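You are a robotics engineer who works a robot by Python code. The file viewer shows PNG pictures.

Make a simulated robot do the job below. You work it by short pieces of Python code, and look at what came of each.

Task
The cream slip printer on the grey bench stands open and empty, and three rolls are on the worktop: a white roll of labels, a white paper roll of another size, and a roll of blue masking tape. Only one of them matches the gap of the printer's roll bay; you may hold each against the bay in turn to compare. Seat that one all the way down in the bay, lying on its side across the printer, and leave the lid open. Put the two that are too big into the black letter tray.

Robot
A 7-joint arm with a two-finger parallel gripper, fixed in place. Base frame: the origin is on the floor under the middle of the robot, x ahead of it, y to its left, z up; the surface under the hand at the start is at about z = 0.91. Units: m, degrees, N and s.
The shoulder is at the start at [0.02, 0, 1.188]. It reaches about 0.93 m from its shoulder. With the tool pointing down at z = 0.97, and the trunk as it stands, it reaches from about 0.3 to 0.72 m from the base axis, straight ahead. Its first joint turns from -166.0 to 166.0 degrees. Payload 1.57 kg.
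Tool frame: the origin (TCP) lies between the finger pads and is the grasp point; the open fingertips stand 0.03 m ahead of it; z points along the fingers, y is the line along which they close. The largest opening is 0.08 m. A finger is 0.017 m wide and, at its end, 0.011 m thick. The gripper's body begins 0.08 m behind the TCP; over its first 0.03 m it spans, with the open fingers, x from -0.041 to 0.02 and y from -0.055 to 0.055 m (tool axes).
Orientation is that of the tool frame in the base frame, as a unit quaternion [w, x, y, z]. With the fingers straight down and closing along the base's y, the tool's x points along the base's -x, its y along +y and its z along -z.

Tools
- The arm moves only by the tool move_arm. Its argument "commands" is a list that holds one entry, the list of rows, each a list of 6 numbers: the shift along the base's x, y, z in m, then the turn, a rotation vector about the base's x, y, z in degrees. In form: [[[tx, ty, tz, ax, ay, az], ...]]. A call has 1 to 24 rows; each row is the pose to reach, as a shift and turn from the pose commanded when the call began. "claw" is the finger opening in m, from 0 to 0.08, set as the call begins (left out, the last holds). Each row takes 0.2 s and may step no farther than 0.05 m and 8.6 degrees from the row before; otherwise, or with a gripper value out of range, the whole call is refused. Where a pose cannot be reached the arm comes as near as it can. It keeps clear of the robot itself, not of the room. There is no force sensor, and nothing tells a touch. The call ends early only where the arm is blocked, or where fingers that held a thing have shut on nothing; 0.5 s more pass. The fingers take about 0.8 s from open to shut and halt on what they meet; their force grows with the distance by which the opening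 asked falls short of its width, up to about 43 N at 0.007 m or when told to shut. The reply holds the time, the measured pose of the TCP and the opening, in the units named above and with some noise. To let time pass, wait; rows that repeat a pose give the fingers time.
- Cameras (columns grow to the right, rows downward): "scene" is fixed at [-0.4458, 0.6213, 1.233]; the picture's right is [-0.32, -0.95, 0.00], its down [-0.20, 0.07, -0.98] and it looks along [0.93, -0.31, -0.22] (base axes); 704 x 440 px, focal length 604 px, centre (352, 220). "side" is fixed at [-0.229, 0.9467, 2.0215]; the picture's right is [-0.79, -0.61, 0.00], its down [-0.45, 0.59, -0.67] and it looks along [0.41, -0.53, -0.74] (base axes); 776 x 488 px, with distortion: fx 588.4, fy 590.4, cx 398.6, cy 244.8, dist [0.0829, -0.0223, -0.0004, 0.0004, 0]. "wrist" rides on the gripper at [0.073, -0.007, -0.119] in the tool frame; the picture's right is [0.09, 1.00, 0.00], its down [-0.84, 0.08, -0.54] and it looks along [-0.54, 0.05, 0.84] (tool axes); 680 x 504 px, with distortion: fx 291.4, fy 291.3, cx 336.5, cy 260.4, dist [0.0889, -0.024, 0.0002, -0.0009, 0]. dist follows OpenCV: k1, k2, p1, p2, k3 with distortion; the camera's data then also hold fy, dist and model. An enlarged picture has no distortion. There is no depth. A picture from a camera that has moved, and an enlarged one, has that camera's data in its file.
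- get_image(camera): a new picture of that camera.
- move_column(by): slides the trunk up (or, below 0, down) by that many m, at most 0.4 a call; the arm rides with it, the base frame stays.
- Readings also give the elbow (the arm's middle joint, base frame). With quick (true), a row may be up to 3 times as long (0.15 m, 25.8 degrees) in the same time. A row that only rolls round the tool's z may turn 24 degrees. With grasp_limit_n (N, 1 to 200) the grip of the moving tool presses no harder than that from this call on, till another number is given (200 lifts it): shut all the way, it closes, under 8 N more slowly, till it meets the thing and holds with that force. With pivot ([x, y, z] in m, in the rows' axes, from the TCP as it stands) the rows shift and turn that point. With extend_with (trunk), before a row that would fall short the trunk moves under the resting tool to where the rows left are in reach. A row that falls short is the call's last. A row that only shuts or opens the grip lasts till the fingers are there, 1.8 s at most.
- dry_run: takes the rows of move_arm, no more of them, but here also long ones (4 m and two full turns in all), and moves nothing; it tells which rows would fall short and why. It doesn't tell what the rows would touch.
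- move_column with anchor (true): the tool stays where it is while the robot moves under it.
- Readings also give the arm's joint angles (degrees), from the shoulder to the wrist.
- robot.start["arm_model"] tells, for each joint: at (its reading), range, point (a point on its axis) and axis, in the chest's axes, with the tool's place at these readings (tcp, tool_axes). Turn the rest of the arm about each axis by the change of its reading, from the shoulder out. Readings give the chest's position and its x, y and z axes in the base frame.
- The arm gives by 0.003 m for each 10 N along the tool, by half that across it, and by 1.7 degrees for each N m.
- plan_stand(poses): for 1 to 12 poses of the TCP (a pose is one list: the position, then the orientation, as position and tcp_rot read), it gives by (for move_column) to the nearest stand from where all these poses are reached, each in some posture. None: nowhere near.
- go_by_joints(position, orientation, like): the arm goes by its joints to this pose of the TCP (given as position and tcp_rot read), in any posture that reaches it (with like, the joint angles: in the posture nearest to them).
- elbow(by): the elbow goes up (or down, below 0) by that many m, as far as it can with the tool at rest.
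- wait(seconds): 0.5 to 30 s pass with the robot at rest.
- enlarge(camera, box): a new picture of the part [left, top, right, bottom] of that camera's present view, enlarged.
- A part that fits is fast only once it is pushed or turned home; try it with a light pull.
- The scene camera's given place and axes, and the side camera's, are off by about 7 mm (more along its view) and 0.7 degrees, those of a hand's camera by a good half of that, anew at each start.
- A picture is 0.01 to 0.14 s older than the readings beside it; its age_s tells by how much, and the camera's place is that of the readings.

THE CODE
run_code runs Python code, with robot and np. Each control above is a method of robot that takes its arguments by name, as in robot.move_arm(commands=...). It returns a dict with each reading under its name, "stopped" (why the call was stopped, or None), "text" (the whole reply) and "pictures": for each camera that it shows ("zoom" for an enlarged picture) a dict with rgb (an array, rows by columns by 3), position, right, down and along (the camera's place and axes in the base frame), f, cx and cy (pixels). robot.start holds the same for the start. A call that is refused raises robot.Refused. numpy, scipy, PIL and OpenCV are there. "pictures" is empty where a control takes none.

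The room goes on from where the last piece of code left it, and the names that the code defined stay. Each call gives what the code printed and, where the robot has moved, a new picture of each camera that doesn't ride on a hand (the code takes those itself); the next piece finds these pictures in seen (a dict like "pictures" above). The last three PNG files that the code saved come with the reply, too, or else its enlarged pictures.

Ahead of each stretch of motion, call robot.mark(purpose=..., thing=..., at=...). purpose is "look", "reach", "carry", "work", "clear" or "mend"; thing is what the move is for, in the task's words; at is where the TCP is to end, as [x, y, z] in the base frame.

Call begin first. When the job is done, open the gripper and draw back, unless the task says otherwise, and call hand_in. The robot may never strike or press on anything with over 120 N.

Request:
begin()

```text
The code runs in /workdir/runs/start0.
time_s: 0.0
position: [0.5208, 0.0212, 1.2254]
tcp_rot: [0.0, 0.0, 1.0, 0.0]
finger_gap: 0.0799
joint angles: [-8.5, 21.8, -8.2, 84.2, 3.2, 74.2, 0.0]
elbow: [0.1828, 0.0209, 1.5073]
trunk travel left (down, up): [-0.368, 0.112]
chest position: [0.0014, -0.0002, 1.1881]
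chest axes: [[1.0, -0.0002, 0.0], [0.0002, 1.0, 0.0], [0.0, 0.0, 1.0]]
at 0 s; pictures: scene, side
```

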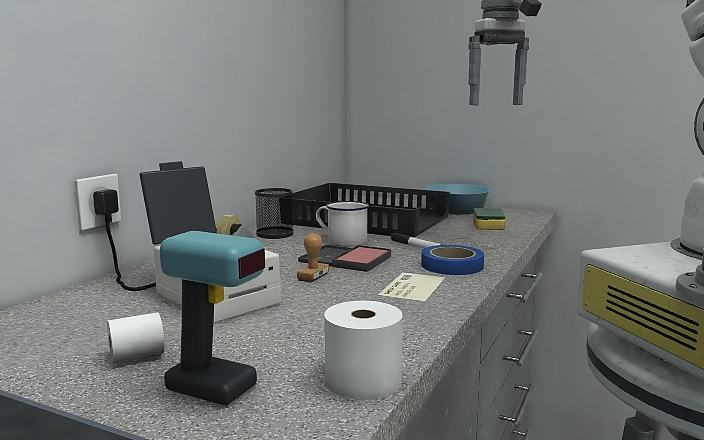

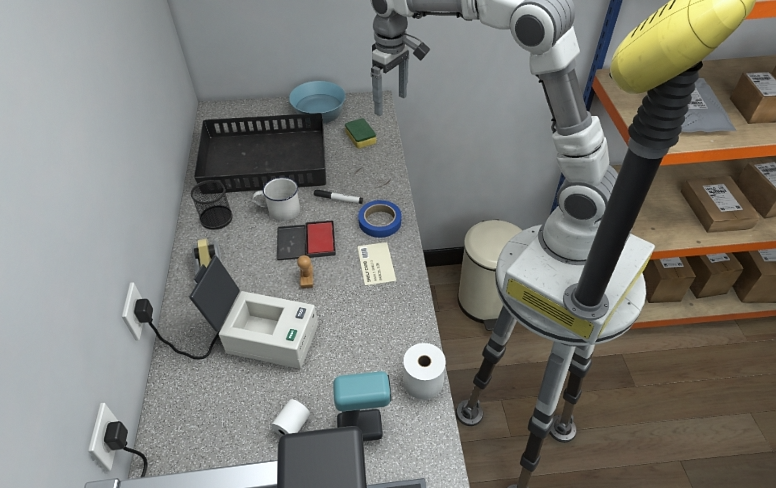

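```python
from PIL import Image
import cv2, json
print({k:v for k,v in robot.start.items() if k not in('pictures',)})
for k,p in robot.start['pictures'].items():
    print(k,{a:b for a,b in p.items() if a!='rgb'})
w=robot.get_image(camera='wrist')
print(w['text'])
p=w['pictures']['wrist']; print({a:b for a,b in p.items() if a!='rgb'})
Image.fromarray(p['rgb']).save('w0.png'); W0=p
z1=robot.enlarge(camera='side',box=[180,240,340,380]); Z1=z1['pictures']['zoom']; Image.fromarray(Z1['rgb']).save('z1.png')
print({a:b for a,b in Z1.items() if a!='rgb'},Z1['rgb'].shape)
z2=robot.enlarge(camera='side',box=[260,330,460,450]); Z2=z2['pictures']['zoom']; Image.fromarray(Z2['rgb']).save('z2.png')
```

```text
{'stopped': None, 'text': 'time_s: 0.0\nposition: [0.5208, 0.0212, 1.2254]\ntcp_rot: [0.0, 0.0, 1.0, 0.0]\nfinger_gap: 0.0799\njoint angles: [-8.5, 21.8, -8.2, 84.2, 3.2, 74.2, 0.0]\nelbow: [0.1828, 0.0209, 1.5073]\ntrunk travel left (down, up): [-0.368, 0.112]\nchest position: [0.0014, -0.0002, 1.1881]\nchest axes: [[1.0, -0.0002, 0.0], [0.0002, 1.0, 0.0], [0.0, 0.0, 1.0]]', 'time_s': 0.0, 'position': [0.5208, 0.0212, 1.2254], 'tcp_rot': [0.0, 0.0, 1.0, 0.0], 'finger_gap': 0.0799, 'joint angles': [-8.5, 21.8, -8.2, 84.2, 3.2, 74.2, 0.0], 'elbow': [0.1828, 0.0209, 1.5073], 'trunk travel left (down, up)': [-0.368, 0.112], 'chest position': [0.0014, -0.0002, 1.1881], 'chest axes': [[1.0, -0.0002, 0.0], [0.0002, 1.0, 0.0], [0.0, 0.0, 1.0]], 'arm_model': {'at': [-8.53, 21.85, -8.2, 84.21, 3.17, 74.17, 0.05], 'range': [[-164.0, 164.0], [-84.0, 118.0], [-147.0, 147.0], [2.0, 147.0], [-164.0, 164.0], [-115.0, 115.0], [-172.0, 172.0]], 'point': [[0.02, 0.0, -0.14], [0.02, 0.0, 0.0], [0.0597, 0.006, 0.1002], [0.1843, 0.0197, 0.3216], [0.2983, 0.0217, 0.3247], [0.5207, 0.0218, 0.2616],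 [0.5207, 0.0218, 0.1916]], 'axis': [[0.0, 0.0, -1.0], [-0.1482, 0.989, 0.0], [0.368, 0.0552, 0.9282], [-0.0158, 0.9985, -0.0531], [0.9621, 0.0007, -0.2728], [-0.0007, 1.0, 0.0001], [0.0, 0.0001, -1.0]], 'slides': [False, False, False, False, False, False, False], 'tcp': [0.5207, 0.0219, 0.0366], 'tool_axes': [[-1.0, 0.0001, 0.0], [0.0001, 1.0, 0.0001], [0.0, 0.0001, -1.0]]}}
scene {'position': array([-0.4458,  0.6213,  1.233 ]), 'right': array([-0.3197, -0.9475,  0.    ]), 'down': array([-0.2041,  0.0689, -0.9765]), 'along': array([ 0.9253, -0.3122, -0.2154]), 'f': 604.4, 'cx': 352.0, 'cy': 220.0, 'age_s': 0.127}
wrist {'position': array([0.4479, 0.015 , 1.3449]), 'right': array([-0.0921,  0.9958,  0.001 ]), 'down': array([0.8367, 0.0769, 0.5423]), 'along': array([ 0.5399,  0.0508, -0.8402]), 'f': 291.4, 'cx': 336.5, 'cy': 260.4, 'fy': 291.3, 'dist': array([ 0.0889, -0.024 ,  0.0002, -0.0009,  0.    ]), 'model': 'radial', 'age_s': 0.031}
side {'position': array([-0.229 ,  0.9467,  2.0215]), 'right': array([-0.7897, -0.6135,  0.    ]), 'down': array([-0.4547,  0.5854, -0.6713]), 'along': array([ 0.4118, -0.5301, -0.7412]), 'f': 588.4, 'cx': 398.6, 'cy': 244.8, 'fy': 590.4, 'dist': array([ 0.0829, -0.0223, -0.0004,  0.0004,  0.    ]), 'model': 'radial', 'age_s': 0.074}
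taken
{'position': array([0.4479, 0.015 , 1.3449]), 'right': array([-0.0921,  0.9958,  0.001 ]), 'down': array([0.8367, 0.0769, 0.5423]), 'along': array([ 0.5399,  0.0508, -0.8402]), 'f': 291.4, 'cx': 336.5, 'cy': 260.4, 'fy': 291.3, 'dist': array([ 0.0889, -0.024 ,  0.0002, -0.0009,  0.    ]), 'model': 'radial', 'age_s': 0.031}
{'position': array([-0.229 ,  0.9467,  2.0215]), 'right': array([-0.7897, -0.6135,  0.    ]), 'down': array([-0.4547,  0.5854, -0.6713]), 'along': array([ 0.4118, -0.5301, -0.7412]), 'f': 2064.4, 'cx': 869.9, 'cy': 16.8, 'age_s': 0.074} (487, 776, 3)
at 0 s; pictures: w0.png, z1.png, z2.png
```

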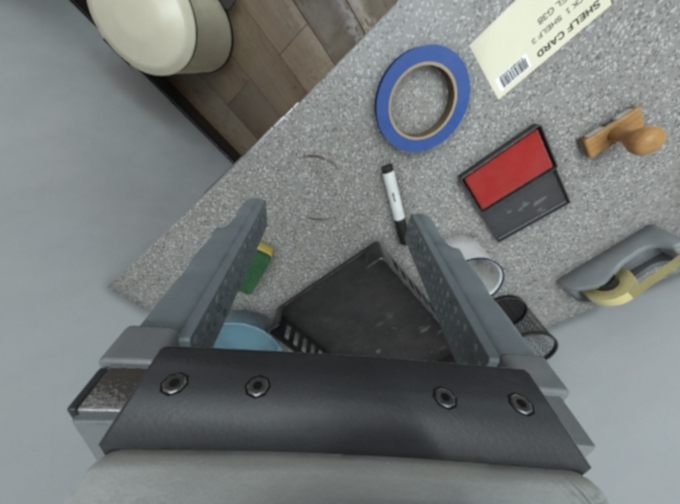

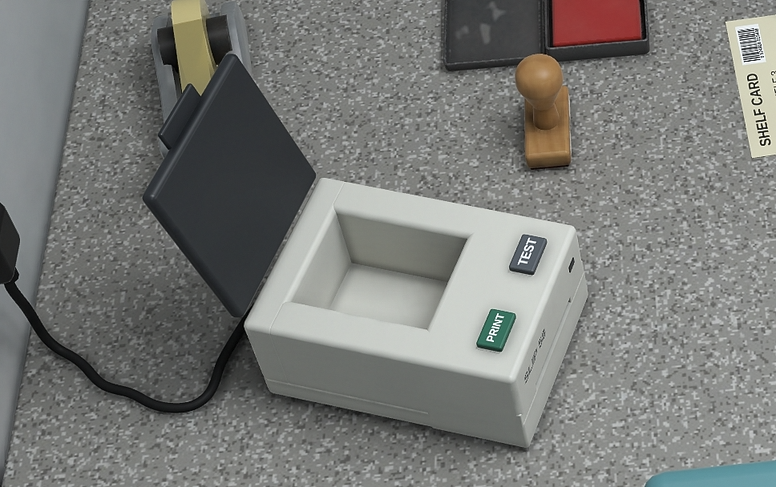

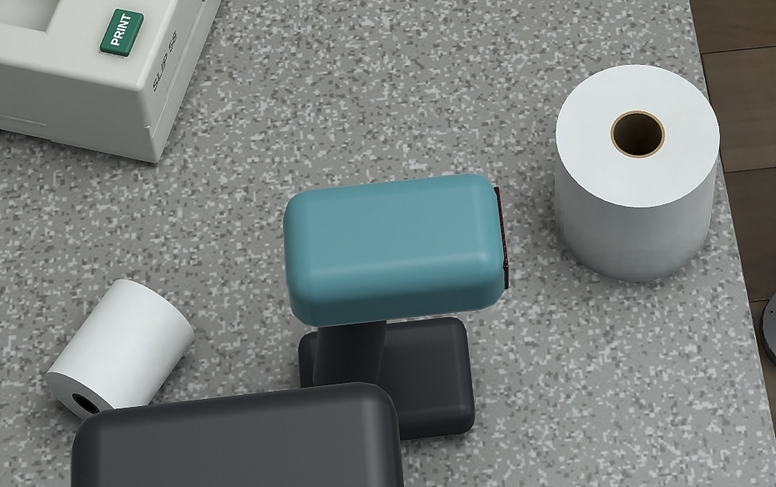

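```python
def Rm(p): return np.array([p['right'],p['down'],p['along']])
def ray(p,u,v):
    fy=p.get('fy',p['f'])
    if 'dist' in p:
        K=np.array([[p['f'],0,p['cx']],[0,fy,p['cy']],[0,0,1]])
        x,y=cv2.undistortPoints(np.array([[[u,v]]],float),K,np.array(p['dist']))[0,0]
    else: x,y=(u-p['cx'])/p['f'],(v-p['cy'])/fy
    d=Rm(p).T@np.array([x,y,1.]); return d/np.linalg.norm(d)
def onz(p,u,v,z):
    d=ray(p,u,v); o=np.array(p['position']); return o+d*(z-o[2])/d[2]
def proj(p,X):
    X=np.atleast_2d(np.array(X,float)); c=(X-p['position'])@Rm(p).T
    fy=p.get('fy',p['f'])
    K=np.array([[p['f'],0,p['cx']],[0,fy,p['cy']],[0,0,1]])
    uv,_=cv2.projectPoints(c,np.zeros(3),np.zeros(3),K,np.array(p.get('dist',np.zeros(5)),float))
    return uv[:,0,:]
def tri(obs):
    A=np.zeros((3,3));b=np.zeros(3)
    for p,u,v in obs:
        d=ray(p,u,v);M=np.eye(3)-np.outer(d,d);A+=M;b+=M@p['position']
    X=np.linalg.solve(A,b)
    return X,[round(float(np.linalg.norm(np.cross(X-p['position'],ray(p,u,v)))),4) for p,u,v in obs]
np.set_printoptions(precision=4,suppress=True)
def zoom(cam,box,name):
    Z=robot.enlarge(camera=cam,box=box)['pictures']['zoom']; Image.fromarray(Z['rgb']).save(name+'.png'); return Z
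SC=robot.start['pictures']['scene']; SD=robot.start['pictures']['side']
print(proj(SD,SC['position']))
Z3=zoom('scene',[90,220,310,370],'z3')
Z4=zoom('scene',[280,280,460,410],'z4')
Z5=zoom('scene',[260,160,520,300],'z5')
```

```text
[[741.5886 650.3544]]
at 0 s; pictures: z3.png, z4.png, z5.png
```

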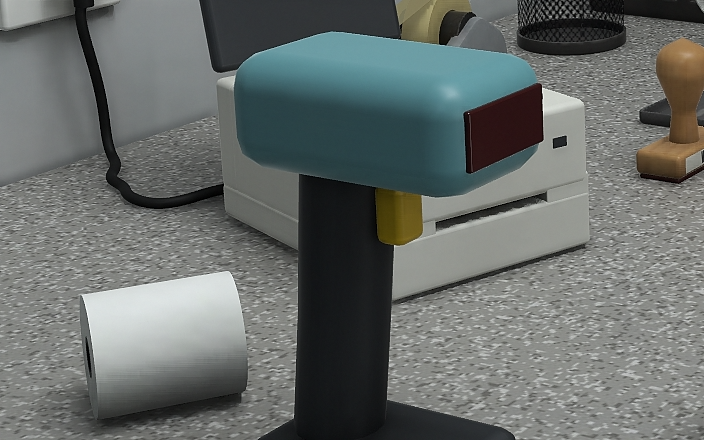

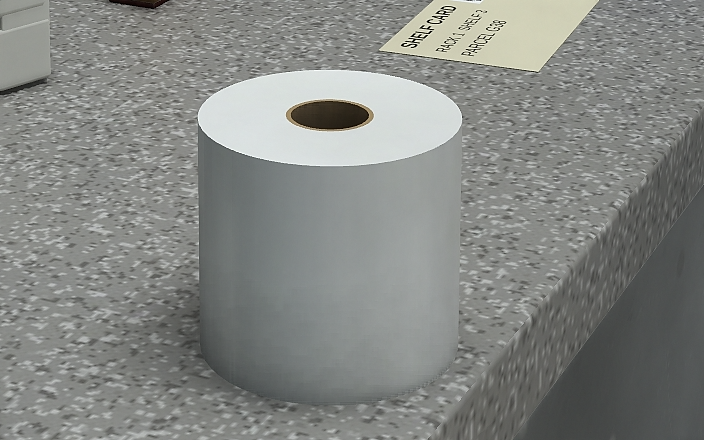

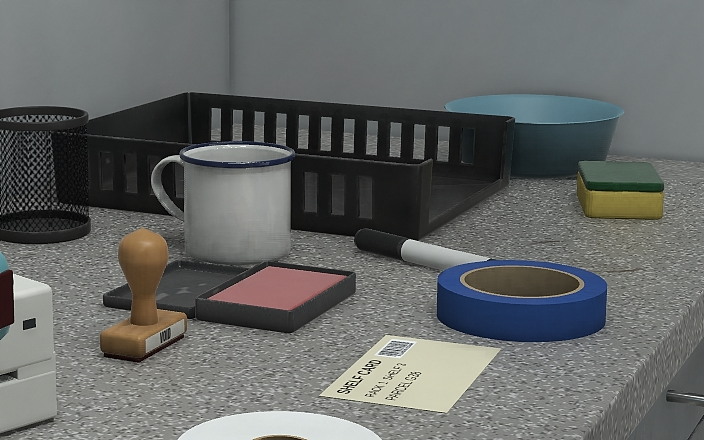

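```python
Z6=zoom('side',[180,80,400,220],'z6')
Z7=zoom('side',[270,170,430,300],'z7')
Z8=zoom('side',[230,385,400,488],'z8')
print('big top',tri([(Z4,330,115),(Z2,638,134)]))
print('printer corner bottom front near',tri([(Z3,393,299),(Z1,528,449)]))
print('printer corner bottom front far',tri([(Z3,589,244),(Z1,587,311)]))
print('printer corner top front far',tri([(Z3,583,100),(Z1,575,226)]))
print('stamp knob',tri([(Z5,143,254),(Z1,539,77),(W0,648,139)]))
```

```text
big top (array([0.1068, 0.4262, 1.003 ]), [0.004, 0.004])
printer corner bottom front near (array([0.3288, 0.5596, 0.9252]), [0.0064, 0.0064])
printer corner bottom front far (array([0.3686, 0.4627, 0.9253]), [0.0083, 0.0083])
printer corner top front far (array([0.3769, 0.4578, 0.998 ]), [0.0039, 0.0039])
stamp knob (array([0.4916, 0.3742, 0.978 ]), [0.0035, 0.0033, 0.003])
at 0 s; pictures: z6.png, z7.png, z8.png
```

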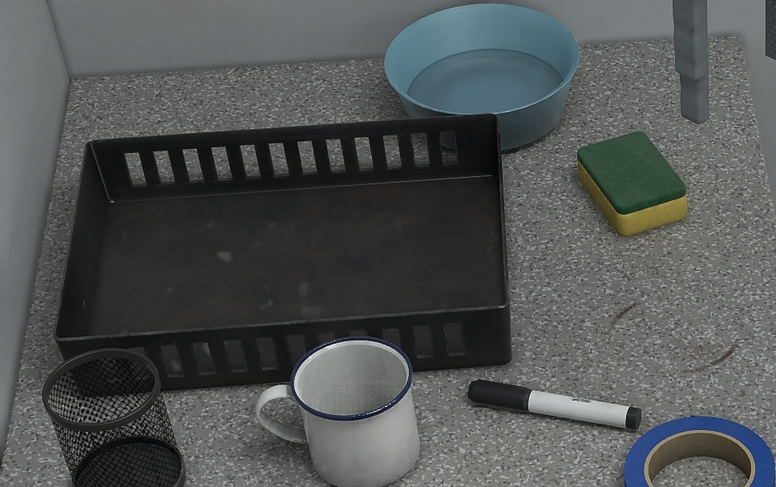

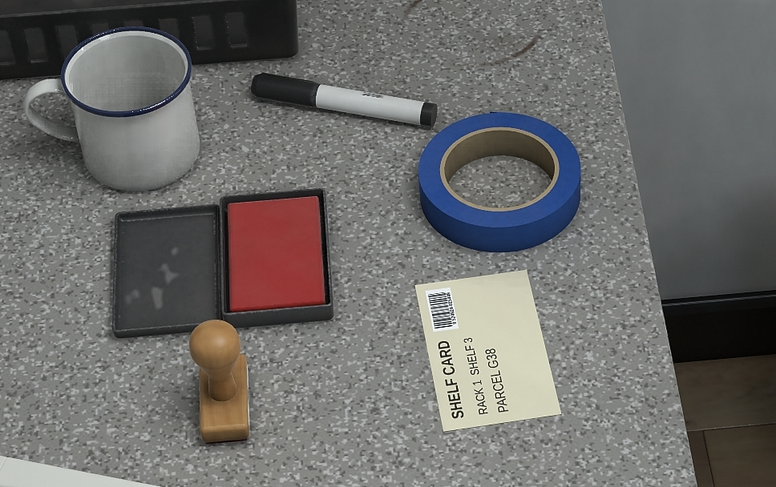

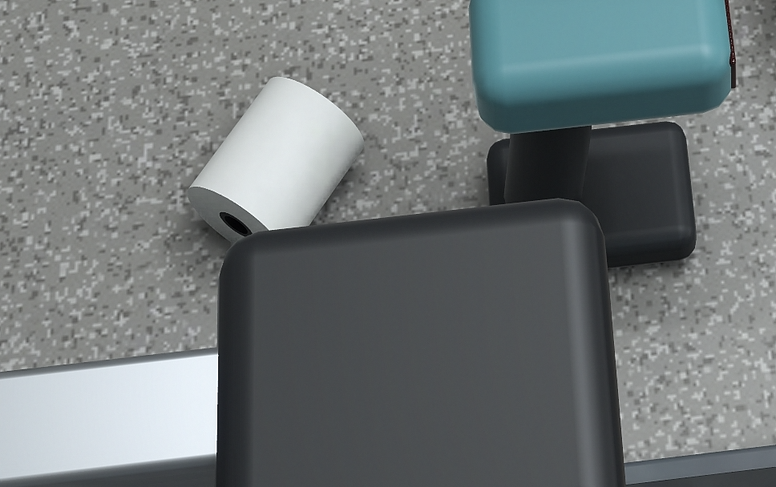

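```python
Z9=zoom('wrist',[360,0,680,250],'z9')
Z10=zoom('scene',[0,280,260,440],'z10')
Z11=zoom('side',[60,330,460,488],'z11')
```

```text
at 0 s; pictures: z9.png, z10.png, z11.png
```

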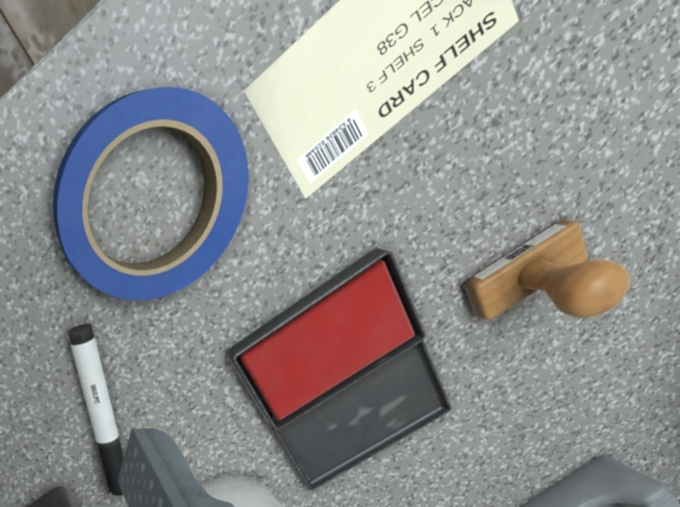

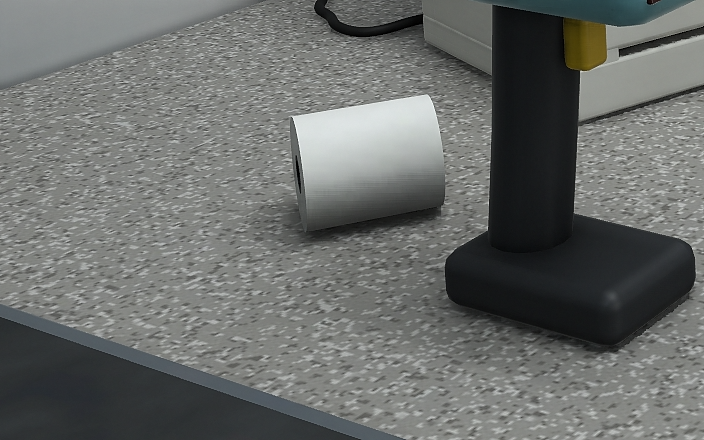

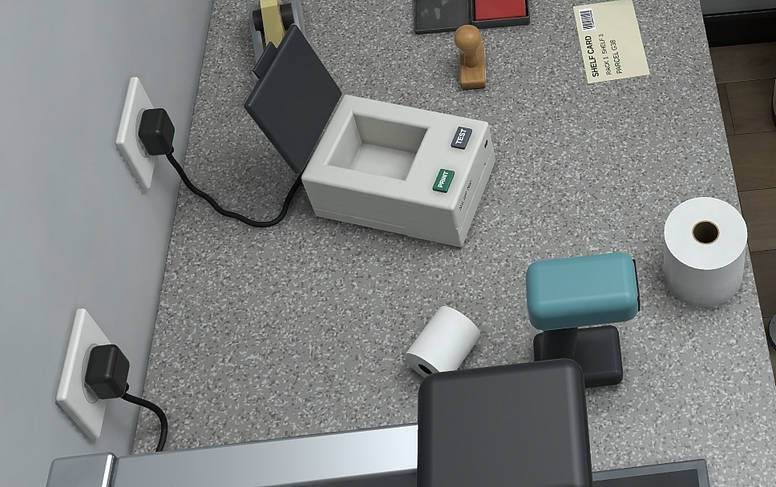

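```python
from scipy.optimize import least_squares
from scipy.spatial.transform import Rotation as Rot
pts=[
 ('card1',True,[('sd',Z7,416,285),('sc',Z5,385,335),('w',Z9,306,198)]),
 ('card2',True,[('sd',Z7,527,270),('sc',Z5,501,348),('w',Z9,244,91)]),
 ('card3',True,[('sd',Z7,562,414),('sc',Z5,447,412)]),
 ('card4',True,[('sd',Z7,443,432),('sc',Z5,319,396),('w',Z9,521,20)]),
 ('red1',False,[('sd',Z7,228,203),('sc',Z5,268,266),('w',Z9,279,421)]),
 ('red2',False,[('sd',Z7,319,196),('sc',Z5,348,275),('w',Z9,240,357)]),
 ('red3',False,[('sd',Z7,325,303),('sc',Z5,289,309),('w',Z9,384,260)]),
 ('red4',False,[('sd',Z7,229,310),('sc',Z5,207,298),('w',Z9,416,335)]),
 ('knob',False,[('sd',Z7,214,343),('sc',Z5,143,253),('w',Z9,593,289)]),
 ('big',False,[('sd',Z2,638,134),('sc',Z4,330,115)]),
 ('trayNRtop',False,[('sd',Z6,507,306),('sc',Z5,430,161)]),
 ('trayNRbot',True,[('sd',Z6,511,363),('sc',Z5,427,240)]),
 ('trayFRtop',False,[('sd',Z6,497,115),('sc',Z5,513,117)]),
 ('trayFLtop',False,[('sd',Z6,87,141),('sc',Z5,189,92)]),
 ('mug',False,[('sd',Z7,127,72),('sc',Z5,238,154)]),
 ('prNb',True,[('sd',Z1,528,449),('sc',Z3,385,303)]),
 ('prFt',False,[('sd',Z1,575,226),('sc',Z3,583,100)]),
]
pts=[q for q in pts if q[0]!='prNb']
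def corr(p,c):
    R=Rot.from_rotvec(c[3:6]).as_matrix(); q=dict(p)
    q['position']=np.array(p['position'])+c[:3]
    for k in('right','down','along'): q[k]=R@np.array(p[k])
    return q
idx={'sd':0,'sc':1,'w':2}
X0=np.array([tri([o[1:] for o in q[2]])[0] for q in pts])
def res(x):
    C=x[:18].reshape(3,6); zt=x[18]; X=x[19:].reshape(-1,3); r=[]
    for q,P in zip(pts,X):
        for c,p,u,v in q[2]:
            r+=list((proj(corr(p,C[idx[c]]),P)[0]-[u,v])/1.5)
        if q[1]: r.append((P[2]-zt)/0.001)
    for i,s in enumerate([1,1,.55]):
        r+=list(C[i,:3]/(0.005*s))+list(C[i,3:]/np.radians(0.45*s))
    r.append((zt-0.91)/0.004)
    return np.array(r)
s=least_squares(res,np.r_[np.zeros(18),0.91,X0.ravel()],x_scale=0.01)
C=s.x[:18].reshape(3,6);print(C[:,:3],np.degrees(C[:,3:]),s.x[18],s.cost)
for q,P in zip(pts,s.x[19:].reshape(-1,3)): print(q[0],P,[np.round(proj(corr(p,C[idx[c]]),P)[0]-[u,v],1) for c,p,u,v in q[2]])
```

```text
[[ 0.0041 -0.0044 -0.0046]
 [-0.0075  0.0061 -0.0058]
 [ 0.001  -0.0005  0.0022]] [[ 0.0052  0.1267  0.2225]
 [ 0.138   0.0447 -0.0095]
 [ 0.0032 -0.1217  0.0099]] 0.9119725727939979 37.832268808167484
card1 [0.4677 0.2241 0.9119] [array([-1.7,  1.1]), array([ 2. , -0.6]), array([ 0.2, -0. ])]
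card2 [0.418  0.1676 0.9121] [array([-2. ,  0.6]), array([ 1.5, -0.1]), array([-0. , -0.4])]
card3 [0.3221 0.2504 0.9127] [array([-1.3,  0.4]), array([1.1, 0.8])]
card4 [0.3729 0.3074 0.912 ] [array([-1.1, -0.3]), array([-0.4, -0.1]), array([-0.7, -1.1])]
red1 [0.6098 0.2541 0.9241] [array([-0.2,  1.5]), array([ 1.2, -0.7]), array([0.1, 0.8])]
red2 [0.5658 0.2103 0.9244] [array([-0.7,  0.6]), array([1.5, 0. ]), array([0.5, 0.5])]
red3 [0.4962 0.2802 0.9256] [array([-0.3, -0.9]), array([0.3, 0.9]), array([ 0.5, -0.1])]
red4 [0.5402 0.323  0.9254] [array([ 1.9, -0.3]), array([-1.5,  0.2]), array([-0.1,  0.8])]
knob [0.495  0.3769 0.9728] [array([0.4, 1.4]), array([ 0. , -1.4]), array([-0.5,  0.3])]
big [0.1126 0.4242 0.9919] [array([ 0.7, -0.8]), array([-0.6,  0.3])]
trayNRtop [0.6815 0.1004 0.9743] [array([ 3.7, -3.1]), array([-4.4,  2. ])]
trayNRbot [0.6861 0.0991 0.9113] [array([ 3.6, -2.5]), array([-4.1,  0.3])]
trayFRtop [ 0.8582 -0.0703  0.9728] [array([-2.3,  1.8]), array([ 2.8, -1.3])]
trayFLtop [1.1065 0.1645 0.9701] [array([-0.3,  0.3]), array([ 0.5, -0.2])]
mug [0.7037 0.2457 0.987 ] [array([-0.5,  0.5]), array([ 0.7, -0.3])]
prFt [0.3819 0.4583 0.9888] [array([ 0.3, -0.4]), array([-0.4,  0.2])]
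at 0 s; pictures: none, as the robot has not moved
```

```python
sd=lambda p:corr(p,C[0]); sc=lambda p:corr(p,C[1]); wc=lambda p:corr(p,C[2])
ZT=0.911
def show(n,p,L,z):
    P=np.array([onz(p,u,v,z) for u,v in L]); print(n,'\n',P, np.linalg.norm(P-np.roll(P,-1,0),axis=1), np.degrees(np.arctan2(*(np.roll(P,-1,0)-P)[:,1::-1].T)), 'mean',P.mean(0)); return P
for z in (0.98,0.988):
    show('printer top',sd(Z1),[(318,177),(575,225),(515,384),(245,324)],z)
    show('bay',sd(Z1),[(334,209),(470,236),(428,330),(289,300)],z)
show('printer bottom',sd(Z1),[(587,311),(528,449),(268,393)],ZT)
show('big top',sd(Z2),[(556,134),(638,65),(720,136),(638,207)],0.992)
show('big top sc',sc(Z4),[(198,117),(330,70),(463,117),(330,166)],0.992)
show('core',sd(Z2),[(615,134),(661,134)],0.992)
show('tape top',sd(Z7),[(419,168),(500,112),(581,168),(500,226)],0.935)
show('tape in',sd(Z7),[(443,168),(500,130),(556,168),(500,208)],0.935)
show('tray',sd(Z6),[(507,306),(497,115),(87,141),(55,338)],0.972)
show('small',sd(Z8),[(276,78),(362,146),(280,255),(190,192)],0.934)
print('small core',tri([(sd(Z8),235,223),(sc(Z3),88,357)]))
print('scanner',tri([(sd(Z2),497,188),(sc(Z3),542,85)]),tri([(sd(Z2),507,263),(sc(Z3),467,112)]))
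show('scanner top',sd(Z2),[(288,190),(495,175),(502,272),(292,285)],1.08)
show('platform edge',sc(Z10),[(0,305),(400,438)],0.92)
show('platform edge',sd(Z11),[(595,470),(706,460)],0.92)
show('wall',sd(Z11),[(133,440),(213,10)],ZT)
show('front edge',sd(Z11),[(775,400),(700,0)],ZT)
print('lid',tri([(sd(Z1),233,52),(sc(SC),205,167)]),tri([(sd(Z1),143,197),(sc(SC),140,172)]))
```

```text
printer top 
 [[0.5412 0.527  0.98  ]
 [0.3876 0.454  0.98  ]
 [0.3359 0.5589 0.98  ]
 [0.4918 0.6285 0.98  ]] [0.1701 0.117  0.1708 0.1129] [-154.5878  116.2185   24.052   -64.0727] mean [0.4391 0.5421 0.98  ]
bay 
 [[0.5143 0.5378 0.98  ]
 [0.4327 0.5001 0.98  ]
 [0.403  0.5641 0.98  ]
 [0.4843 0.6008 0.98  ]] [0.0899 0.0706 0.0893 0.0698] [-155.1849  114.9242   24.2606  -64.5465] mean [0.4586 0.5507 0.98  ]
printer top 
 [[0.5353 0.5302 0.988 ]
 [0.3828 0.4577 0.988 ]
 [0.3316 0.5619 0.988 ]
 [0.4863 0.6309 0.988 ]] [0.1688 0.1161 0.1695 0.1121] [-154.5878  116.2185   24.052   -64.0727] mean [0.434  0.5452 0.988 ]
bay 
 [[0.5086 0.5409 0.988 ]
 [0.4277 0.5035 0.988 ]
 [0.3981 0.5671 0.988 ]
 [0.4789 0.6034 0.988 ]] [0.0892 0.0701 0.0886 0.0692] [-155.1849  114.9242   24.2606  -64.5465] mean [0.4533 0.5537 0.988 ]
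printer bottom 
 [[0.3753 0.4662 0.911 ]
 [0.3346 0.5613 0.911 ]
 [0.4889 0.6325 0.911 ]] [0.1035 0.1699 0.2014] [ 113.1594   24.747  -124.3466] mean [0.3996 0.5533 0.911 ]
big top 
 [[0.1455 0.4508 0.992 ]
 [0.1371 0.3916 0.992 ]
 [0.0789 0.3999 0.992 ]
 [0.0878 0.4585 0.992 ]] [0.0598 0.0588 0.0592 0.0583] [-98.1331 171.8136  81.338   -7.6087] mean [0.1123 0.4252 0.992 ]
big top sc 
 [[0.1244 0.4634 0.992 ]
 [0.1507 0.4104 0.992 ]
 [0.0977 0.3855 0.992 ]
 [0.0746 0.4377 0.992 ]] [0.0592 0.0586 0.0571 0.0561] [ -63.6265 -154.8639  113.8568   27.3246] mean [0.1118 0.4243 0.992 ]
core 
 [[0.1218 0.4321 0.992 ]
 [0.1033 0.4176 0.992 ]] [0.0235 0.0235] [-141.8766   38.1234] mean [0.1126 0.4249 0.992 ]
tape top 
 [[0.5221 0.1542 0.935 ]
 [0.5136 0.0765 0.935 ]
 [0.4343 0.0852 0.935 ]
 [0.4433 0.1624 0.935 ]] [0.0782 0.0798 0.0777 0.0792] [-96.2674 173.7097  83.3306  -5.9133] mean [0.4783 0.1196 0.935 ]
tape in 
 [[0.5091 0.144  0.935 ]
 [0.502  0.0906 0.935 ]
 [0.4479 0.0959 0.935 ]
 [0.454  0.1494 0.935 ]] [0.0539 0.0544 0.0539 0.0554] [-97.5592 174.4539  83.4793  -5.5577] mean [0.4783 0.12   0.935 ]
tray 
 [[ 0.6832  0.103   0.972 ]
 [ 0.8592 -0.0742  0.972 ]
 [ 1.1043  0.1654  0.972 ]
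 [ 0.9274  0.3421  0.972 ]] [0.2497 0.3427 0.25   0.3417] [ -45.2006   44.3567  135.0264 -135.6012] mean [0.8935 0.134  0.972 ]
small 
 [[0.2904 0.6298 0.934 ]
 [0.2389 0.6297 0.934 ]
 [0.2319 0.6859 0.934 ]
 [0.2815 0.6896 0.934 ]] [0.0515 0.0566 0.0497 0.0605] [-179.8945   97.0608    4.2621  -81.5747] mean [0.2607 0.6587 0.934 ]
small core (array([0.2558, 0.6865, 0.9373]), [0.0018, 0.0018])
scanner (array([0.1217, 0.526 , 1.0692]), [0.0013, 0.0013]) (array([0.0938, 0.5544, 1.0704]), [0.0005, 0.0005])
scanner top 
 [[0.1925 0.5922 1.08  ]
 [0.1226 0.5275 1.08  ]
 [0.0895 0.5637 1.08  ]
 [0.1591 0.6263 1.08  ]] [0.0952 0.0491 0.0936 0.0478] [-137.1967  132.4202   41.9935  -45.6467] mean [0.1409 0.5774 1.08  ]
platform edge 
 [[0.2067 0.7902 0.92  ]
 [0.0632 0.6458 0.92  ]] [0.2036 0.2036] [-134.8109   45.1891] mean [0.135 0.718 0.92 ]
platform edge 
 [[ 0.0671  0.6563  0.92  ]
 [-0.0087  0.585   0.92  ]] [0.1041 0.1041] [-136.7874   43.2126] mean [0.0292 0.6207 0.92  ]
wall 
 [[0.4349 0.9044 0.911 ]
 [0.8242 0.51   0.911 ]] [0.5542 0.5542] [-45.3727 134.6273] mean [0.6296 0.7072 0.911 ]
front edge 
 [[-0.0254  0.4933  0.911 ]
 [ 0.3475  0.1137  0.911 ]] [0.5322 0.5322] [-45.5134 134.4866] mean [0.161  0.3035 0.911 ]
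lid (array([0.5655, 0.5407, 1.0964]), [0.0008, 0.0008]) (array([0.5198, 0.6424, 1.0987]), [0.0014, 0.0014])
at 0 s; pictures: none, as the robot has not moved
```

```python
Z12=zoom('side',[385,335,465,405],'z12')
Z13=zoom('scene',[430,0,570,115],'z13')
Z14=zoom('side',[210,280,330,355],'z14')
```

```text
at 0 s; pictures: z12.png, z13.png, z14.png
```

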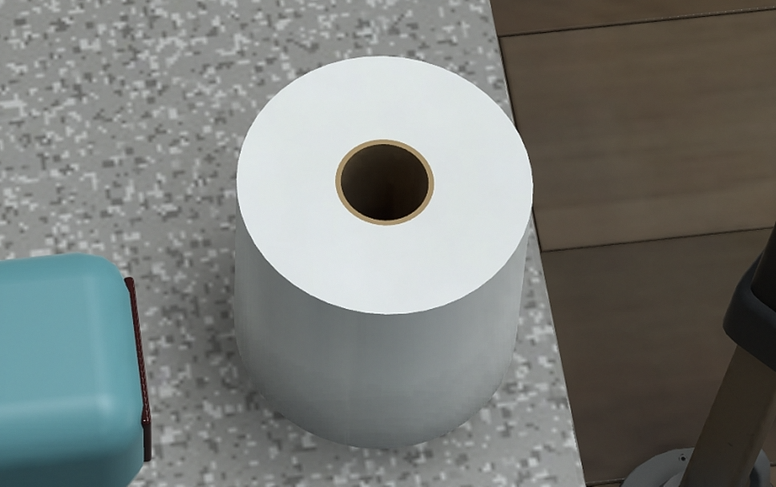

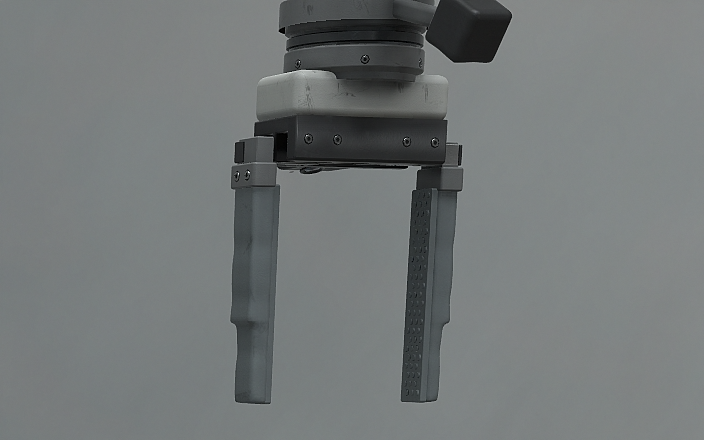

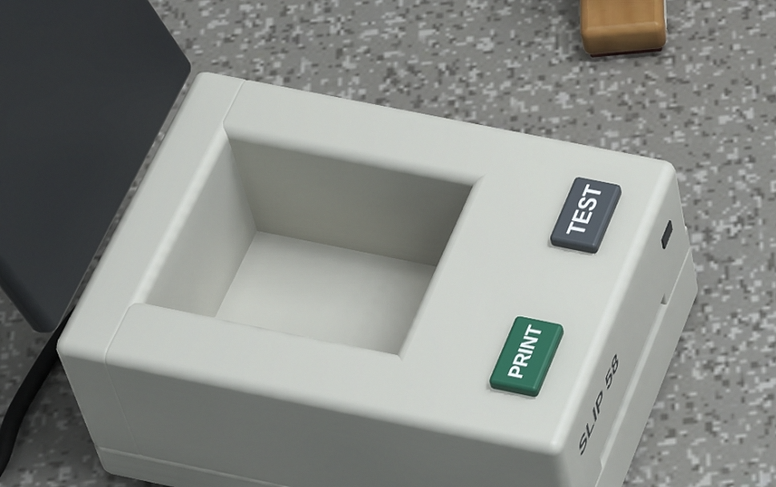

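```python
Z15=zoom('side',[330,0,470,125],'z15')
Z16=zoom('scene',[90,300,190,375],'z16')
Z17=zoom('wrist',[150,170,540,400],'z17')
```

```text
at 0 s; pictures: z15.png, z16.png, z17.png
```

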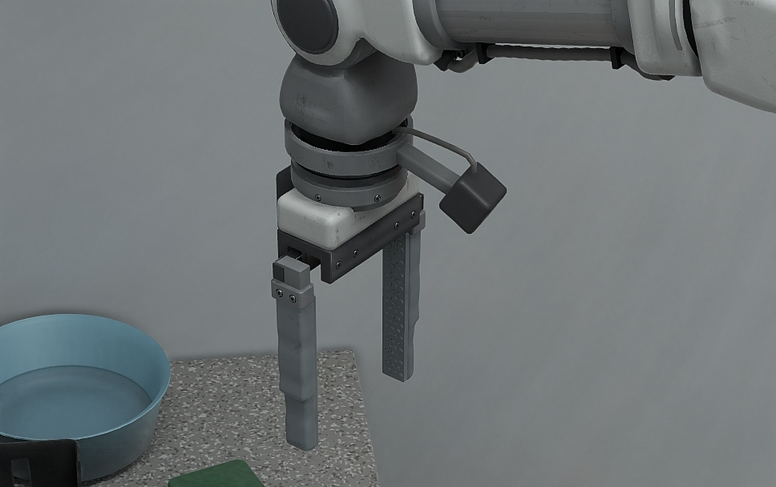

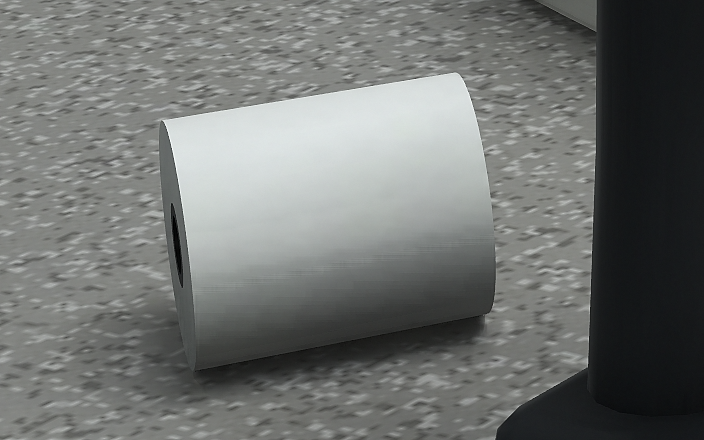

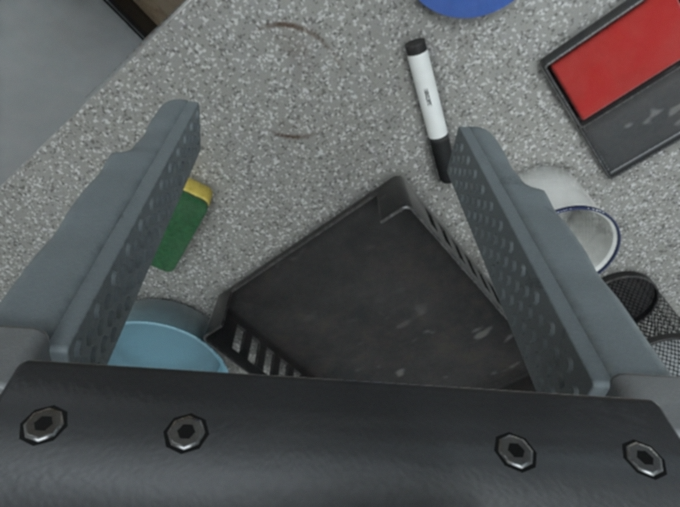

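```python
def q2R(q): return Rot.from_quat([q[1],q[2],q[3],q[0]])
def R2q(R): x,y,z,w=R.as_quat(); return [float(w),float(x),float(y),float(z)]
P0=np.array(robot.start['position']); R0=q2R(robot.start['tcp_rot'])
def tp(x,y,z=0.03): return P0+R0.apply([x,y,z])
for n,p,L in [('sc',sc(Z13),[(-.0085,.051),(.0085,.051),(.0085,.04),(-.0085,-.04),(.0085,-.04),(.0085,-.051)]),
              ('sd',sd(Z15),[(-.0085,.051),(.0085,.051),(.0085,.04),(-.0085,-.04),(.0085,-.04),(.0085,-.051)]),
              ('w',Z17,[(.0085,-.04),(.0085,-.051),(-.0085,-.04),(.0085,.04),(.0085,.051),(-.0085,.04)]),
              ('wc',wc(Z17),[(.0085,-.04),(.0085,-.051),(-.0085,-.04),(.0085,.04),(.0085,.051),(-.0085,.04)])]:
    print(n,np.round(proj(p,[tp(*a) for a in L]),1).tolist())
ZfL=zoom('wrist',[200,180,310,262],'zfl'); ZfR=zoom('wrist',[370,190,480,272],'zfr')
for Z,sg,n in((ZfL,-1,'zfl'),(ZfR,1,'zfr')):
    print(np.round(proj(Z,[tp(.0085,sg*.04),tp(.0085,sg*.051),tp(-.0085,sg*.04),tp(.0085,sg*.04,0)]),1).tolist())
top=onz(sd(Z14),230,140,0.985)
print(top)
for z in(0.95,0.94,0.935,0.93,0.92): print(z,onz(sd(Z14),257,231,z))
Z18=zoom('wrist',[260,230,440,365],'z18')
```

```text
sc [[235.5, 396.2], [253.8, 397.1], [274.7, 396.9], [402.5, 394.1], [422.7, 395.0], [442.5, 394.7]]
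sd [[282.3, 445.9], [304.7, 456.7], [316.6, 447.8], [378.1, 375.8], [400.3, 385.8], [411.4, 377.6]]
w [[193.8, 112.0], [156.9, 108.8], [196.1, 161.9], [454.2, 134.3], [489.0, 137.3], [442.5, 181.8]]
wc [[196.8, 105.0], [160.3, 101.8], [199.0, 154.8], [455.2, 127.3], [489.7, 130.3], [443.5, 174.8]]
[[384.2, 156.3], [256.9, 145.4], [392.1, 328.6], [298.8, 313.1]]
[[242.9, 171.8], [362.8, 182.1], [202.6, 335.6], [324.7, 337.8]]
[0.5062 0.5414 0.985 ]
0.95 [0.4952 0.5481 0.95  ]
0.94 [0.5019 0.5444 0.94  ]
0.935 [0.5053 0.5425 0.935 ]
0.93 [0.5087 0.5407 0.93  ]
0.92 [0.5154 0.537  0.92  ]
at 0 s; pictures: zfl.png, zfr.png, z18.png
```

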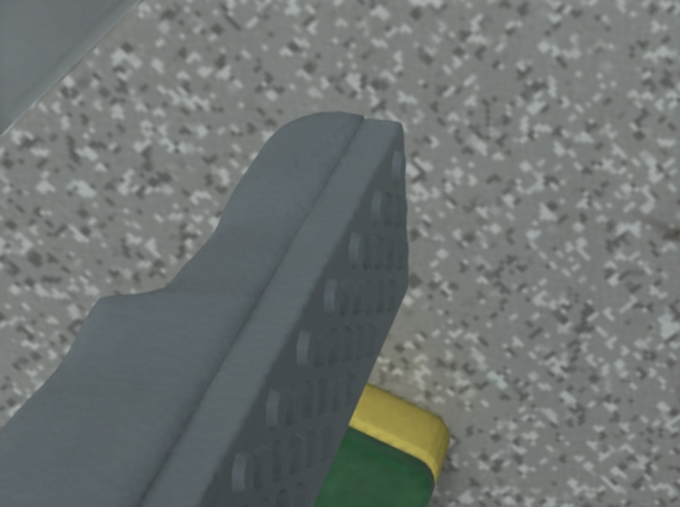

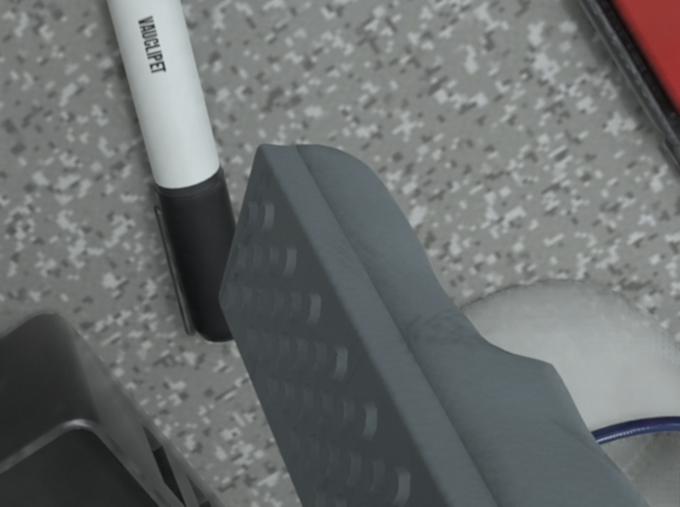

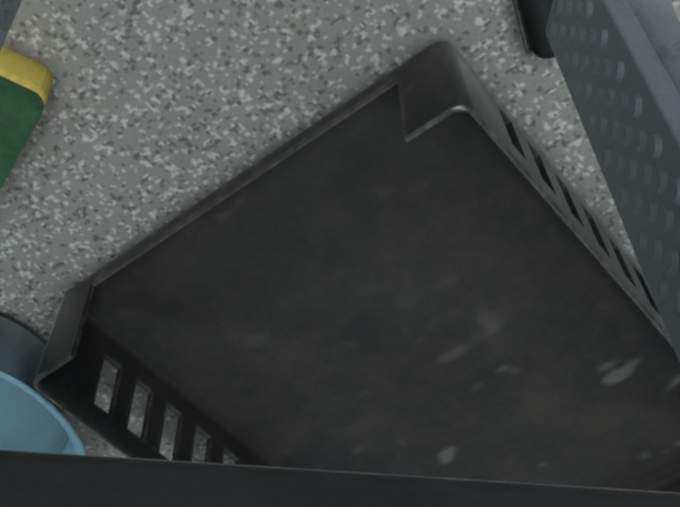

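```python
pts=[q for q in pts if q[0] not in('trayNRtop','trayNRbot','trayFRtop')]
pts+=[('trayNRtop',False,[('sd',Z6,507,306),('w',Z18,465,106)]),('trayNRbot',True,[('sd',Z6,511,363),('w',Z18,446,39)]),('trayFRtop',False,[('sd',Z6,497,115),('sc',Z5,513,117),('w',Z18,35,383)])]
known=[('w',ZfL,402,122,tp(.0085,-.04)),('w',ZfL,408,290,tp(-.0085,-.04)),('w',ZfR,260,144,tp(.0085,.04)),('w',ZfR,219,299,tp(-.0085,.04)),
 ('sc',Z13,271,403,tp(.0085,.04)),('sc',Z13,401,401,tp(-.0085,-.04)),('sc',Z13,420,403,tp(.0085,-.04)),
 ('sd',Z15,317,445,tp(.0085,.04)),('sd',Z15,383,373,tp(-.0085,-.04)),('sd',Z15,404,382,tp(.0085,-.04))]
X0=np.array([tri([o[1:] for o in q[2]])[0] for q in pts])
def res2(x):
    C=x[:18].reshape(3,6); r=list(res(x))
    for c,p,u,v,P in known: r+=list((proj(corr(p,C[idx[c]]),P)[0]-[u,v])/(5 if c=='w' else 2))
    return np.array(r)
s=least_squares(res2,np.r_[np.zeros(18),0.91,X0.ravel()],x_scale=0.01)
C=s.x[:18].reshape(3,6);print(C[:,:3],np.degrees(C[:,3:]),s.x[18],s.cost)
for q,P in zip(pts,s.x[19:].reshape(-1,3)): print(q[0],P,[np.round(proj(corr(p,C[idx[c]]),P)[0]-[u,v],1).tolist() for c,p,u,v in q[2]])
print([np.round(proj(corr(p,C[idx[c]]),P)[0]-[u,v],1).tolist() for c,p,u,v,P in known])
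ZT=s.x[18]
CW=np.r_[R0.inv().apply(C[2,:3]),R0.inv().apply(C[2,3:])]
def wcorr(p,R): return corr(p,np.r_[R.apply(CW[:3]),R.apply(CW[3:])])
show('ret',wc(Z18),[(465,106),(407,140),(72,357),(35,383)],0.972)
# small roll fit
def circ(c,a,r,n=120):
    a=a/np.linalg.norm(a); u=np.cross(a,[0,0,1.]) if abs(a[2])<.9 else np.cross(a,[1.,0,0]); u/=np.linalg.norm(u); v=np.cross(a,u)
    t=np.linspace(0,2*np.pi,n); return c+r*(np.outer(np.cos(t),u)+np.outer(np.sin(t),v))
def dpoly(uv,q):
    A=uv[:-1];B=uv[1:];d=B-A;t=np.clip(((q-A)*d).sum(1)/(d*d).sum(1),0,1);return np.linalg.norm(A+d*t[:,None]-q,axis=1).min()
obsS=[(sc(Z16),1,[(163,120),(180,170),(192,260),(197,369),(160,170),(168,270)]),(sc(Z16),-1,[(457,72),(480,130),(495,240),(490,313)]),
      (sd(Z8),1,[(190,192),(210,189),(240,204),(265,226),(200,217)]),(sd(Z8),-1,[(276,78),(310,86),(345,110),(363,142)])]
def fS(x):
    c=np.array([x[0],x[1],x[5]]);a=np.array([np.cos(x[2]),np.sin(x[2]),0]);r=[]
    for p,sg,L in obsS:
        uv=proj(p,circ(c+sg*a*x[3]/2,a,x[4]))
        r+=[dpoly(uv,np.array(q))/p['f']*1000 for q in L]
    return r
f=least_squares(fS,[.26,.658,np.radians(97),.057,.025,.936],x_scale=[.001,.001,.02,.001,.001,.001]);print(f.x,np.degrees(f.x[2]),np.round(f.fun,1))
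show('bay',sd(Z14),[(229,138),(475,186),(400,354),(140,303)],0.986)
show('big',sd(Z12),[(237,184),(385,56),(533,186),(385,314)],0.992)
show('core',sd(Z12),[(341,182),(385,144),(429,183),(385,221)],0.992)
```

```text
[[ 0.0085 -0.0085 -0.0091]
 [-0.0116  0.0093 -0.0008]
 [ 0.0021 -0.0017  0.0022]] [[-0.0186  0.2235  0.3204]
 [-0.0466  0.2777 -0.0749]
 [ 0.052  -0.1446  0.2031]] 0.912584410408011 21.66671745978566
card1 [0.4681 0.2233 0.9122] [[-0.8, -0.0], [0.8, -0.4], [0.3, -0.2]]
card2 [0.4187 0.1665 0.9125] [[-0.7, -0.8], [-0.2, 0.3], [-0.1, -0.6]]
card3 [0.3229 0.2492 0.9131] [[-0.1, -0.4], [-0.1, 0.9]]
card4 [0.3733 0.3065 0.9123] [[-0.2, -0.7], [-0.8, -0.1], [-0.4, -0.7]]
red1 [0.6098 0.2537 0.924 ] [[-0.1, 0.5], [0.4, -0.3], [-0.0, 0.2]]
red2 [0.5661 0.2098 0.9244] [[-0.2, -0.6], [0.3, 0.6], [0.4, 0.0]]
red3 [0.4965 0.2796 0.9256] [[0.0, -1.6], [-0.3, 1.4], [0.5, -0.2]]
red4 [0.5403 0.3226 0.9254] [[1.8, -0.8], [-1.8, 0.5], [-0.1, 0.5]]
knob [0.495  0.3766 0.9729] [[0.1, 1.2], [0.4, -0.9], [-0.2, 0.4]]
big [0.1144 0.4234 0.9924] [[0.2, -0.2], [-0.2, 0.1]]
trayFLtop [1.1036 0.1654 0.9693] [[0.4, -0.4], [-0.5, 0.3]]
mug [0.7021 0.2462 0.9875] [[0.1, -0.1], [-0.2, 0.1]]
prFt [0.3817 0.4584 0.9897] [[-0.4, 0.4], [0.4, -0.2]]
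trayNRtop [0.6799 0.1066 0.9744] [[0.3, 0.3], [0.0, 0.2]]
trayNRbot [0.6833 0.1068 0.9131] [[-0.1, 1.3], [-0.4, 0.2]]
trayFRtop [ 0.8562 -0.0697  0.9728] [[-0.1, 0.5], [1.0, 0.1], [0.2, 0.4]]
[[1.8, -2.1], [2.0, 3.4], [-2.2, -5.3], [-2.8, 4.3], [1.8, -0.2], [-1.1, -0.8], [0.0, -1.7], [2.0, 0.6], [-2.0, 0.3], [-0.8, 1.4]]
ret 
 [[ 0.6813  0.1072  0.972 ]
 [ 0.6999  0.0864  0.972 ]
 [ 0.8376 -0.0521  0.972 ]
 [ 0.8568 -0.07    0.972 ]] [0.0279 0.1953 0.0262 0.2494] [-48.0704 -45.1695 -43.0743 134.7265] mean [0.7689 0.0179 0.972 ]
[0.2585 0.6583 1.7445 0.0565 0.0249 0.9385] 99.95360306097335 [0.1 0.4 0.2 0.1 0.2 0.5 0.1 0.1 0.4 0.3 0.5 0.5 0.4 0.5 0.4 0.3 0.6 0.8
 0.7]
bay 
 [[0.5058 0.5403 0.986 ]
 [0.428  0.5036 0.986 ]
 [0.3996 0.5643 0.986 ]
 [0.4788 0.6023 0.986 ]] [0.086  0.067  0.0878 0.0676] [-154.7933  115.0323   25.5945  -66.4927] mean [0.4531 0.5526 0.986 ]
big 
 [[0.1468 0.4497 0.992 ]
 [0.1392 0.39   0.992 ]
 [0.081  0.3986 0.992 ]
 [0.0898 0.4568 0.992 ]] [0.0602 0.0588 0.0588 0.0574] [-97.2521 171.5251  81.4179  -7.0742] mean [0.1142 0.4238 0.992 ]
core 
 [[0.1242 0.4311 0.992 ]
 [0.1218 0.4135 0.992 ]
 [0.1046 0.416  0.992 ]
 [0.1071 0.4334 0.992 ]] [0.0178 0.0174 0.0176 0.0173] [-97.7524 171.7428  81.8506  -7.839 ] mean [0.1144 0.4235 0.992 ]
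at 0 s; pictures: none, as the robot has not moved
```

```python
def ori(psi,pitch=0,roll=0):
    return Rot.from_euler('z',psi,degrees=True)*Rot.from_euler('x',roll,degrees=True)*Rot.from_euler('y',-pitch,degrees=True)*R0
cmdP=P0.copy(); cmdR=R0
def rows_of(poses): return [[*map(float,P-cmdP),*map(float,(R*cmdR.inv()).as_rotvec(degrees=True))] for P,R in poses]
def dry(poses): print(robot.dry_run(commands=[rows_of(poses)])['text'])
from scipy.special import comb
def path(ctrl,R1,v=0.042,w=7.0,rs=(0,1),nmin=2):
    # Bezier curve from the commanded pose, eased at both ends
    cp=np.array([cmdP]+[np.array(c,float) for c in ctrl]); n=len(cp)-1; t=np.linspace(0,1,400)
    B=sum(np.outer(comb(n,i)*t**i*(1-t)**(n-i),cp[i]) for i in range(n+1))
    L=np.r_[0,np.cumsum(np.linalg.norm(np.diff(B,axis=0),axis=1))]; Ln=L/L[-1] if L[-1]>1e-9 else t
    rv=(R1*cmdR.inv()).as_rotvec()
    for N in range(nmin,60):
        k=np.arange(N)+.5; sp=np.minimum(1,np.minimum(k,N-k)/2.2); u=np.cumsum(sp)/sp.sum()
        Ps=np.array([np.interp(u,Ln,B[:,j]) for j in range(3)]).T
        a=np.clip((u-rs[0])/(rs[1]-rs[0]),0,1)
        if np.linalg.norm(np.diff(np.vstack([cmdP,Ps]),axis=0),axis=1).max()<=v and np.degrees(np.linalg.norm(rv))*np.diff(np.r_[0,a]).max()<=w: break
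    return [(P,Rot.from_rotvec(rv*b)*cmdR) for P,b in zip(Ps,a)]
def run(poses,**kw):
    global cmdP,cmdR,last
    for i in range(0,len(poses),24):
        ch=poses[i:i+24]; last=robot.move_arm(commands=[rows_of(ch)],**kw); cmdP,cmdR=ch[-1][0].copy(),ch[-1][1]
        if last['stopped']: print('STOPPED',last['stopped']); break
    print(last['text']); print('err',np.array(last['position'])-cmdP,(q2R(last['tcp_rot'])*cmdR.inv()).as_rotvec(degrees=True)); return last
def wrist(name):
    p=robot.get_image(camera='wrist')['pictures']['wrist']; Image.fromarray(p['rgb']).save(name+'.png'); return wcorr(p,cmdR)
def wzoom(box,name): return wcorr(zoom('wrist',box,name),cmdR)
Rg=ori(100,12); zg=Rg.apply([0,0,1]); cS=np.array([.2585,.6583,.9375]); G=cS-0.021*zg
Rb=ori(115,12); zb=Rb.apply([0,0,1]); cB=np.array([.4531,.5526,.959]); Bp=cB-0.021*zb
pre=G-0.07*zg
pp=path([[.42,.33,1.22],pre-0.13*zg,pre],Rg,rs=(0,.9)); print(len(pp))
dry(pp)
dry([(pre,Rg),(G,Rg),(G+[0,-.01,.09],Rg),(Bp+[0,0,.08],Rb),(Bp,Rb)])
for P,R in pp: print(P)
```

```text
20
every row is in reach
every row is in reach
[0.5179 0.03   1.2252]
[0.509  0.0565 1.2245]
[0.4955 0.0951 1.2229]
[0.4816 0.1336 1.2206]
[0.4672 0.1718 1.2177]
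[0.4523 0.2098 1.214 ]
[0.4372 0.2476 1.2095]
[0.4216 0.2851 1.2042]
[0.4058 0.3224 1.198 ]
[0.3898 0.3593 1.1908]
[0.3735 0.396  1.1825]
[0.3571 0.4322 1.1728]
[0.3406 0.468  1.1615]
[0.3242 0.5031 1.1484]
[0.308  0.5374 1.1328]
[0.2925 0.5702 1.1139]
[0.2782 0.6005 1.0904]
[0.2668 0.6258 1.0604]
[0.2624 0.6373 1.0355]
[0.2618 0.6397 1.0265]
at 0 s; pictures: scene, side
```

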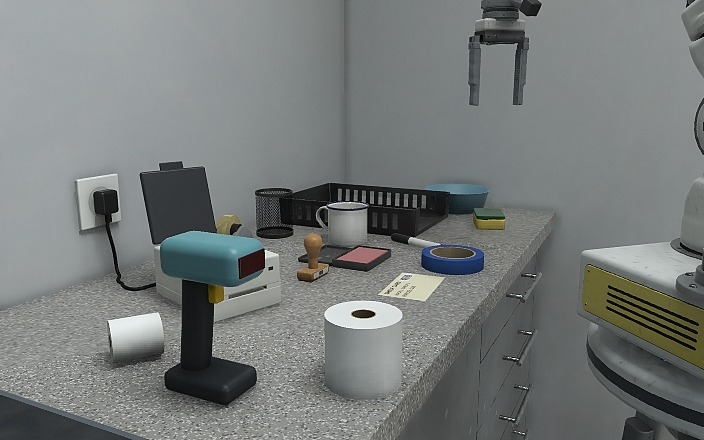

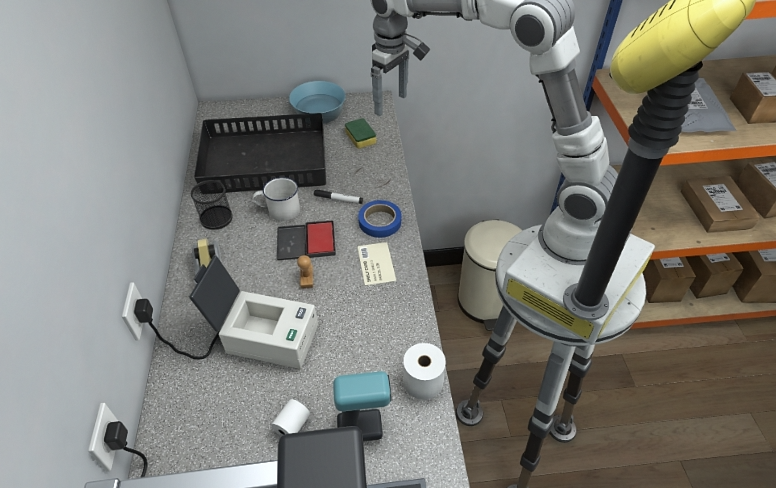

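```python
robot.mark(purpose='reach',thing='small white paper roll',at=G.tolist())
run(pp)
W1=wrist('w1')
def overlay(p,curves,name,scale=1):
    im=cv2.resize(np.ascontiguousarray(p['rgb']),None,fx=scale,fy=scale,interpolation=cv2.INTER_CUBIC)
    for c in curves:
        uv=(proj(p,c)+.5)*scale-.5; cv2.polylines(im,[np.round(uv*16).astype(np.int32)],False,(255,0,0),1,cv2.LINE_AA,4)
    Image.fromarray(im).save(name+'.png')
def ax(d): return np.array([np.cos(np.radians(d)),np.sin(np.radians(d)),0])
def rollc(c,d): return [circ(c+s*ax(d)*.0285,ax(d),.025) for s in(1,-1)]
def rect(c,d,l,w,z): return np.array([[c[0],c[1],z]+ax(d)*a*l/2+ax(d+90)*b*w/2 for a,b in((1,1),(1,-1),(-1,-1),(-1,1),(1,1))])
overlay(W1,rollc(cS,100)+[rect(cB,25,.086,.066,.986)],'w1o',2)
```

```text
time_s: 4.5
position: [0.2607, 0.6402, 1.0256]
tcp_rot: [-0.067, 0.762, -0.64, -0.08]
finger_gap: 0.0799
joint angles: [-57.2, 58.6, 21.8, 57.6, -14.5, 56.1, -25.6]
elbow: [0.1855, 0.2801, 1.3506]
joints allow a turn about the tool's z of: [220.0, -160.0]
trunk travel left (down, up): [-0.368, 0.112]
chest position: [0.0014, -0.0002, 1.1881]
chest axes: [[1.0, 0.0, 0.0], [0.0, 1.0, 0.0], [0.0, 0.0, 1.0]]
err [-0.0011  0.0005 -0.0009] [-0.0298  0.0117 -0.0517]
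at 4 s; pictures: scene, side, w1.png, w1o.png
```

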